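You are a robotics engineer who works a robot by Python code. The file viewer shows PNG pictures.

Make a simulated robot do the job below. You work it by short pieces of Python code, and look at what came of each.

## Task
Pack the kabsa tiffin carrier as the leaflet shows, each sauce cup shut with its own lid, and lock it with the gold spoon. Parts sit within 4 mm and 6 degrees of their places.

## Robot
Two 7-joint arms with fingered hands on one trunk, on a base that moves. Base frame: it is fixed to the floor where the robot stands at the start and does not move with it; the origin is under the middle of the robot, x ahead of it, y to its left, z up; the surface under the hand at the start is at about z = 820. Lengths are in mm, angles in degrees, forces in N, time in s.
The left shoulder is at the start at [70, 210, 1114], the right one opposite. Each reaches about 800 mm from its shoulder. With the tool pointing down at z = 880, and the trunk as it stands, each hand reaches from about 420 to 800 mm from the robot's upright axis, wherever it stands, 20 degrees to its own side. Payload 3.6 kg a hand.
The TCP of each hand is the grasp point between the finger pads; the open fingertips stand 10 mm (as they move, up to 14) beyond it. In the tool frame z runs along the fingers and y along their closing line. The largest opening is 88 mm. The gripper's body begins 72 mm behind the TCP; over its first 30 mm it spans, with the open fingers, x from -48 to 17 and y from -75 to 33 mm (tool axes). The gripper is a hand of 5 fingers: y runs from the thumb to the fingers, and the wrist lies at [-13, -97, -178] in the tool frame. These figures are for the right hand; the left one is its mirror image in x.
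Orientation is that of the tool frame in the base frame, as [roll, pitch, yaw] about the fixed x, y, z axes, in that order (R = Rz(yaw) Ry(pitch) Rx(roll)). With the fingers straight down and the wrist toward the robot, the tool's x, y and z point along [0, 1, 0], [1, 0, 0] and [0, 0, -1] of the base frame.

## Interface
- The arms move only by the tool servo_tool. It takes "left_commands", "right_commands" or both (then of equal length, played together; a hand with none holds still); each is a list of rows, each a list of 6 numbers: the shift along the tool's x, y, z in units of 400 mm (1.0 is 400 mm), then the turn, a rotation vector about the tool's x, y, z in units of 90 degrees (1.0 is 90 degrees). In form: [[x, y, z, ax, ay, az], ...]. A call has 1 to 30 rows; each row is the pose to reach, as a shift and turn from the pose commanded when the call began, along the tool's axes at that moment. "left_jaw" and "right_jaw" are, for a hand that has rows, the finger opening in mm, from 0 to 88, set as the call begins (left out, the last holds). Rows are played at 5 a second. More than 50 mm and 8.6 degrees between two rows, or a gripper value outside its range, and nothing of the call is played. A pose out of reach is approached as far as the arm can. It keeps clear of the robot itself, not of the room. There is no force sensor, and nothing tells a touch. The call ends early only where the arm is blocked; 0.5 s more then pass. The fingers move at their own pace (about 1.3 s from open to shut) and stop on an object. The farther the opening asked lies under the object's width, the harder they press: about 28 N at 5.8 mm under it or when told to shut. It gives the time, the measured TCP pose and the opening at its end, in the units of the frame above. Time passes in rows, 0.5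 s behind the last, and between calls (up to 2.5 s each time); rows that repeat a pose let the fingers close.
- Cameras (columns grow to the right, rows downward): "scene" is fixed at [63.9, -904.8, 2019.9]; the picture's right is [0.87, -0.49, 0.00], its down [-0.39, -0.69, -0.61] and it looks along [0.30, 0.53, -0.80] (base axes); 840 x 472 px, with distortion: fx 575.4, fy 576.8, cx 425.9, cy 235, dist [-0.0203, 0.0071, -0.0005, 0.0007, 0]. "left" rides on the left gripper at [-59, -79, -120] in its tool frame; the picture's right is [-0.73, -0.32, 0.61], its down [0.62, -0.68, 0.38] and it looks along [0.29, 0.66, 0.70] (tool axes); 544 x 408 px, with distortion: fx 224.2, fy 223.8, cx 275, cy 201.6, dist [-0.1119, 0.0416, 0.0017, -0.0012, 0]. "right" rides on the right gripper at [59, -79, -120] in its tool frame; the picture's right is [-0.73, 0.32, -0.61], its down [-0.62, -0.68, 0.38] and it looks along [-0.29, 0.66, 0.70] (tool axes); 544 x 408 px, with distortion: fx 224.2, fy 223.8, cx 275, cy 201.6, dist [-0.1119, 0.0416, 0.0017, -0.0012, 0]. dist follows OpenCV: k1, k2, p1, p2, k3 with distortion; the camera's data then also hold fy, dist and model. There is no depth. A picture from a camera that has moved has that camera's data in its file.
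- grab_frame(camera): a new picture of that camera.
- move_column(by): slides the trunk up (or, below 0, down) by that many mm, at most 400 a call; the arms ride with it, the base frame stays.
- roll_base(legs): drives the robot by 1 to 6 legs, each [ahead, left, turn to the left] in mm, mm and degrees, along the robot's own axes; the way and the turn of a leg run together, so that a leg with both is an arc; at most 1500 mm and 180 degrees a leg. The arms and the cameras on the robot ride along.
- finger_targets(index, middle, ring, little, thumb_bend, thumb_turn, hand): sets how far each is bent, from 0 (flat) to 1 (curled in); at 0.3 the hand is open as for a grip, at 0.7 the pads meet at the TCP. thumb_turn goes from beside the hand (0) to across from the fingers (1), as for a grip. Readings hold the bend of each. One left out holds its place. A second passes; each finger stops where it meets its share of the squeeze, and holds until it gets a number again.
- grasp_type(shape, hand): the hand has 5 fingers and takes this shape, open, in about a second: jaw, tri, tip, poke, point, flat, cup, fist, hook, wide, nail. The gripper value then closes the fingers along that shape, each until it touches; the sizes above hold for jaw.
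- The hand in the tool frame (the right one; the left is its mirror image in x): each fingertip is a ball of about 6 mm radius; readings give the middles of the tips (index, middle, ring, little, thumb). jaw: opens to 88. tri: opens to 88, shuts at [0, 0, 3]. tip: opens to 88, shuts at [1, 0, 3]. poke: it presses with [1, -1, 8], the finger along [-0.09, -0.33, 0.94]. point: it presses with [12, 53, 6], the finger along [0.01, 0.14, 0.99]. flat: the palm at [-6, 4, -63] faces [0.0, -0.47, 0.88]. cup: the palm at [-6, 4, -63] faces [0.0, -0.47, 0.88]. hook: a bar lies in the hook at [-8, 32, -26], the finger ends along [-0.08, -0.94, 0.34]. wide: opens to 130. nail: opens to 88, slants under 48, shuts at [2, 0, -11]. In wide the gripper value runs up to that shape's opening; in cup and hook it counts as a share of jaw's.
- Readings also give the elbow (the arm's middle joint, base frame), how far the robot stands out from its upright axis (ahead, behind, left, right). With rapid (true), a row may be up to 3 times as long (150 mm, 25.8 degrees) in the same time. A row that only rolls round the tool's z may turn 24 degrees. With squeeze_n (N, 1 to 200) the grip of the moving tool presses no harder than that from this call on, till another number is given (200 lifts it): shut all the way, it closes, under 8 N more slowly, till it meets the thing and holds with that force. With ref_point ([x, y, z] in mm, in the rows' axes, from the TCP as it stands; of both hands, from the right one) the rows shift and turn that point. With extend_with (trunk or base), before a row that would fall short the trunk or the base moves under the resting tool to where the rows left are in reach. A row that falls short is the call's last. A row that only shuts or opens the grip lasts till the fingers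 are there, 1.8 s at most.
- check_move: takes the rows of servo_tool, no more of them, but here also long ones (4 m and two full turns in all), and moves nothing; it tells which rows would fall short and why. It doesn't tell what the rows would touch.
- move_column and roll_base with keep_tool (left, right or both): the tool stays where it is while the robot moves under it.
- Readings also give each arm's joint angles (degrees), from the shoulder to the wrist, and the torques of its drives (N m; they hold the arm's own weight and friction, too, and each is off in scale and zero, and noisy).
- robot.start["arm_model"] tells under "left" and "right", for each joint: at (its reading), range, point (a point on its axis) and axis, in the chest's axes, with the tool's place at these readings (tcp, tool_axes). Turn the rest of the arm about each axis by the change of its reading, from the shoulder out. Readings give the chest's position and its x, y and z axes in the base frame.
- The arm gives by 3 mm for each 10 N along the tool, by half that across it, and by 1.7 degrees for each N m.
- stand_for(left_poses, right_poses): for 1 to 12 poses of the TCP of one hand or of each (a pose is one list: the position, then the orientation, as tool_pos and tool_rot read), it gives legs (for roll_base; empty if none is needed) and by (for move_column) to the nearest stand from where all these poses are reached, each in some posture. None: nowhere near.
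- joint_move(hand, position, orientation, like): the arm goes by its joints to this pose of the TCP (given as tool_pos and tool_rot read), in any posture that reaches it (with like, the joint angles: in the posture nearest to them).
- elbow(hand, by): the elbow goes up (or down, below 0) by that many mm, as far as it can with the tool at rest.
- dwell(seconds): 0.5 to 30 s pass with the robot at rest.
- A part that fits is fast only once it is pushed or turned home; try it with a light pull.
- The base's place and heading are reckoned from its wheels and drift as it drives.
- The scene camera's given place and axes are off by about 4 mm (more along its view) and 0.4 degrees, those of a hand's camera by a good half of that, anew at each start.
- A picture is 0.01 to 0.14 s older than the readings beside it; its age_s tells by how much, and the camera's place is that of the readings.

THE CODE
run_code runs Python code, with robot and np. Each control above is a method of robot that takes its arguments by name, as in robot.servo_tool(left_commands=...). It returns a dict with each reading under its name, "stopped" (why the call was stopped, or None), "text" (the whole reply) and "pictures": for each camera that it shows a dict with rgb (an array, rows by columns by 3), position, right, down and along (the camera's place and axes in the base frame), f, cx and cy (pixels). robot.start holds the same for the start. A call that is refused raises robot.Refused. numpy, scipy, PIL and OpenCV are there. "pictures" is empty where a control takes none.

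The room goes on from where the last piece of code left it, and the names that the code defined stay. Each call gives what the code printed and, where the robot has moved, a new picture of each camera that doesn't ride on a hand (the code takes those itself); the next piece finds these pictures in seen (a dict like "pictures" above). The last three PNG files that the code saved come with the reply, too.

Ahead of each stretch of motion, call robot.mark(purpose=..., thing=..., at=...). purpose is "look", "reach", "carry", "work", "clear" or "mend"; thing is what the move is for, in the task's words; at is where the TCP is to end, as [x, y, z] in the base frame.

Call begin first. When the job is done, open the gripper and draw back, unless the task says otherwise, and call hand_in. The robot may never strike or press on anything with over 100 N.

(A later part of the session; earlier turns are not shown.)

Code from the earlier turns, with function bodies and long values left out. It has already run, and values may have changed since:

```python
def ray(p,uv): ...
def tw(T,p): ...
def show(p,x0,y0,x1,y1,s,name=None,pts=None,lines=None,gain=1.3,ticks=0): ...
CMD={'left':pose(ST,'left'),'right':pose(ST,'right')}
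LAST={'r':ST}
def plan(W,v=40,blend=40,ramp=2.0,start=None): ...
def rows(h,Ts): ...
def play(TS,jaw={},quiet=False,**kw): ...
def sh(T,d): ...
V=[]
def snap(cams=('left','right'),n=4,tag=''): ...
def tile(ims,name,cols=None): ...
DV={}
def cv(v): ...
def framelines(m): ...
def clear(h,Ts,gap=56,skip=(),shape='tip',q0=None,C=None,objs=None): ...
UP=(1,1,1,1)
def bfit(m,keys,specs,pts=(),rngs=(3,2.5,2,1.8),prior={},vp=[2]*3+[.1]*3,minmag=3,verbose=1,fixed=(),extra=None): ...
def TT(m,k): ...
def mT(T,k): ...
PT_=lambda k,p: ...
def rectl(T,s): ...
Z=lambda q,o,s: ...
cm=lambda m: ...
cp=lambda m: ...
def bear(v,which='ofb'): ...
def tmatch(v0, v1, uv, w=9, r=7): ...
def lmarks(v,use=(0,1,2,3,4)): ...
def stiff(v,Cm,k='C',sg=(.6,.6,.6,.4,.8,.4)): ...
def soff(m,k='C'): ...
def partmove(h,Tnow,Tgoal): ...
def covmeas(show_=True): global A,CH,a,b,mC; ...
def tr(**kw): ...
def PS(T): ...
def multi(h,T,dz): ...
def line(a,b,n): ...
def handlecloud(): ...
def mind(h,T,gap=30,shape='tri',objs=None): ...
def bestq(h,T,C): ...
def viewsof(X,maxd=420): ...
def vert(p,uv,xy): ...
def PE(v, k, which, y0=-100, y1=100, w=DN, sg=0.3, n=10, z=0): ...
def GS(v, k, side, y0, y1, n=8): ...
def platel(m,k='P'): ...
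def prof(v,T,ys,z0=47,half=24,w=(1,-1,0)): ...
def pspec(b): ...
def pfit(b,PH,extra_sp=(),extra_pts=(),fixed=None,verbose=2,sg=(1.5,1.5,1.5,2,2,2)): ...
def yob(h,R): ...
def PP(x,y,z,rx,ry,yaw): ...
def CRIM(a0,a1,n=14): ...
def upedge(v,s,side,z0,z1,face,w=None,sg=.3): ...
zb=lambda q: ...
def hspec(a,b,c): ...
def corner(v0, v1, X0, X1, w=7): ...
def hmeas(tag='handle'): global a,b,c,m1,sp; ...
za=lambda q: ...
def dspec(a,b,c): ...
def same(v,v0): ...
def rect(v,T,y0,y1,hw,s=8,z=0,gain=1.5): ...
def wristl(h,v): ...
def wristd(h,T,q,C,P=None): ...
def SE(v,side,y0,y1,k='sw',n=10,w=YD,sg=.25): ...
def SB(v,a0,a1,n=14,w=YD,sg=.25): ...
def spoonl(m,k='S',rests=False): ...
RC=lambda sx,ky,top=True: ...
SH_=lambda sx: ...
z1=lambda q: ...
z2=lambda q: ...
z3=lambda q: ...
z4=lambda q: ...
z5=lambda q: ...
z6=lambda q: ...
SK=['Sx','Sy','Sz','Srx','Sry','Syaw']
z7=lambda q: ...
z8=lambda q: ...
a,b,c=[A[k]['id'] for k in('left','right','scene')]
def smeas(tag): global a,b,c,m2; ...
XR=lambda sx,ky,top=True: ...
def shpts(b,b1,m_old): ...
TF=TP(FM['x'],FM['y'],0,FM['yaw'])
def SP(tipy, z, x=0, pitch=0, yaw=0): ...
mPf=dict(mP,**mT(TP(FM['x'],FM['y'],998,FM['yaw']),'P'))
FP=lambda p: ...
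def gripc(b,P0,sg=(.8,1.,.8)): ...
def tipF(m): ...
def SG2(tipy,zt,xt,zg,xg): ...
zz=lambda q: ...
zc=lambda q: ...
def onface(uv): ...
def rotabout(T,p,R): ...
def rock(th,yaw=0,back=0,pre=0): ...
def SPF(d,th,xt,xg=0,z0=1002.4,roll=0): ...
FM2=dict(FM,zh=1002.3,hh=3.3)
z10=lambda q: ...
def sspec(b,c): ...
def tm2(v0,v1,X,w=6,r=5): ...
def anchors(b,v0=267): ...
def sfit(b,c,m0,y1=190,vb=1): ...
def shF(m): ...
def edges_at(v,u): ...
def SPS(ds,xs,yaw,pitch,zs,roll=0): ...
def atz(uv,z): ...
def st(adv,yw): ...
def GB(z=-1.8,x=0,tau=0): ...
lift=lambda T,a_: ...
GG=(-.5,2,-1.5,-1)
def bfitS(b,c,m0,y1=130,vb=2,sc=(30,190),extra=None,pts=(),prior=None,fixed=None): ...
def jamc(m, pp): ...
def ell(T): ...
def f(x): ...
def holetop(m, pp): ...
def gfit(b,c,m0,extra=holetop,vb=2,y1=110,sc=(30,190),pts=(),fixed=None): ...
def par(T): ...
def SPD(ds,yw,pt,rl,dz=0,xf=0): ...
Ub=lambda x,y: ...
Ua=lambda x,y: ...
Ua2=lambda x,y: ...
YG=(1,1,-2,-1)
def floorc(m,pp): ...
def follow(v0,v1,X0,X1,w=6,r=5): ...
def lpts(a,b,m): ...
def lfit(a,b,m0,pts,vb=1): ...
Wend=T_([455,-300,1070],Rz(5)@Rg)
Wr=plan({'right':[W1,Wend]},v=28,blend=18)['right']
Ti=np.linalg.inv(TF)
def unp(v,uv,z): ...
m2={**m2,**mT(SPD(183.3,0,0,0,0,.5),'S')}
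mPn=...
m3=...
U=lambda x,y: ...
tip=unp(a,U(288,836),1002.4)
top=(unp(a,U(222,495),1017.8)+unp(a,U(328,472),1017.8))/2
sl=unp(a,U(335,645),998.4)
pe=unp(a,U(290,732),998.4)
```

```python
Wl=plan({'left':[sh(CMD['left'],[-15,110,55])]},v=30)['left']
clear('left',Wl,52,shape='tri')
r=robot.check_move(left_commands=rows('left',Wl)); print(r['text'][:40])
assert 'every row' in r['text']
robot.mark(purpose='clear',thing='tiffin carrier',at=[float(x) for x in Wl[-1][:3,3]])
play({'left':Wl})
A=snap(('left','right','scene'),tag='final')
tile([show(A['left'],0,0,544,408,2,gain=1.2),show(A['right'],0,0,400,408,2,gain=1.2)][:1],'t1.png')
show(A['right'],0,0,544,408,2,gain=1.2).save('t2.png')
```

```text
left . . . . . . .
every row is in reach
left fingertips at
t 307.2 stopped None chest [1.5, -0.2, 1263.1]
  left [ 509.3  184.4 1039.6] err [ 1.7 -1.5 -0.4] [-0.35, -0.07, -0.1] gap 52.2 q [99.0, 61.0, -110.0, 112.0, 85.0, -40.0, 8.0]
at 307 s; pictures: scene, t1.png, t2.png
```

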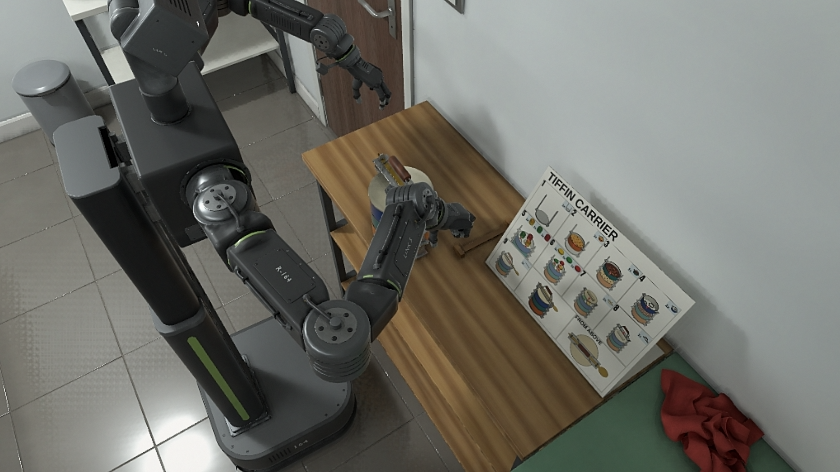

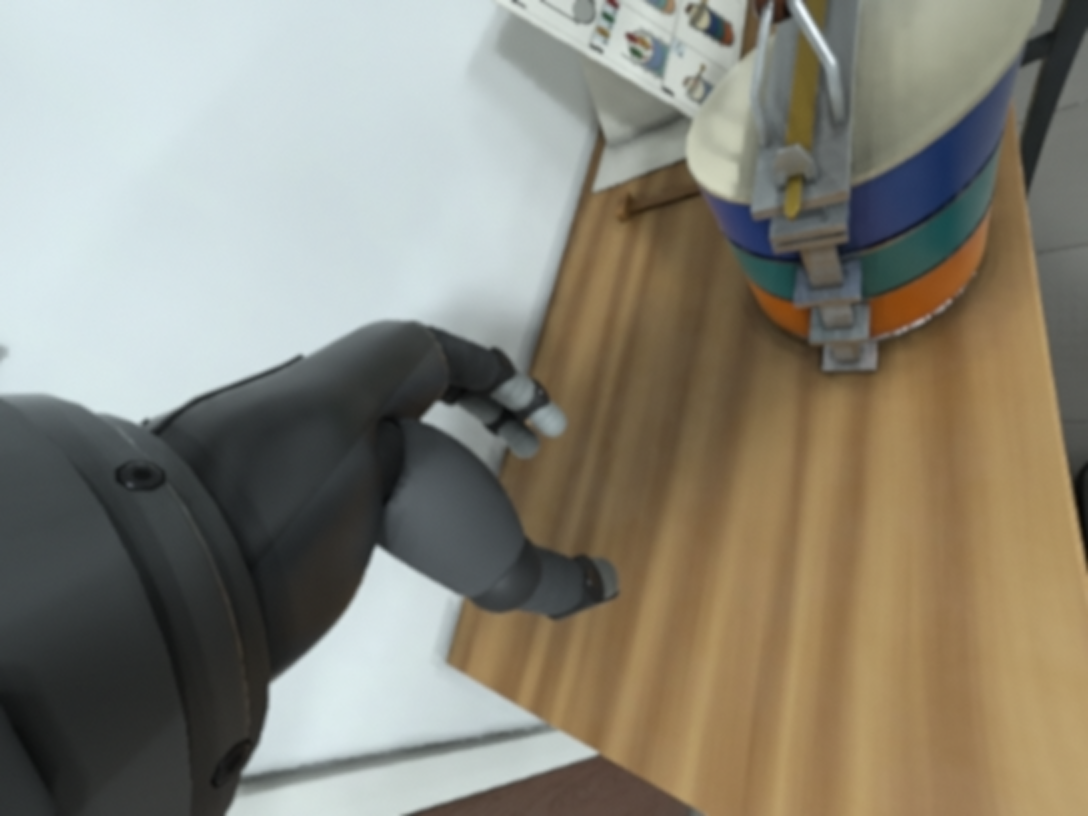

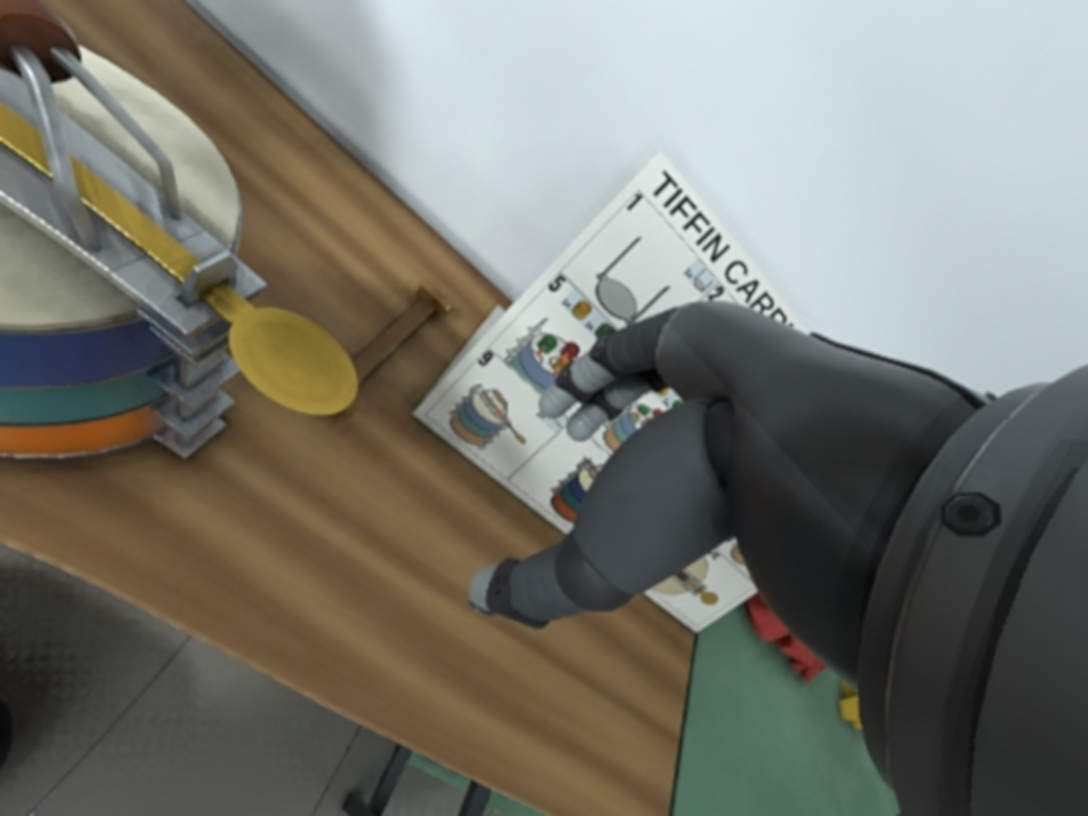

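Request:
hand_in()

```text
Handed in.
```

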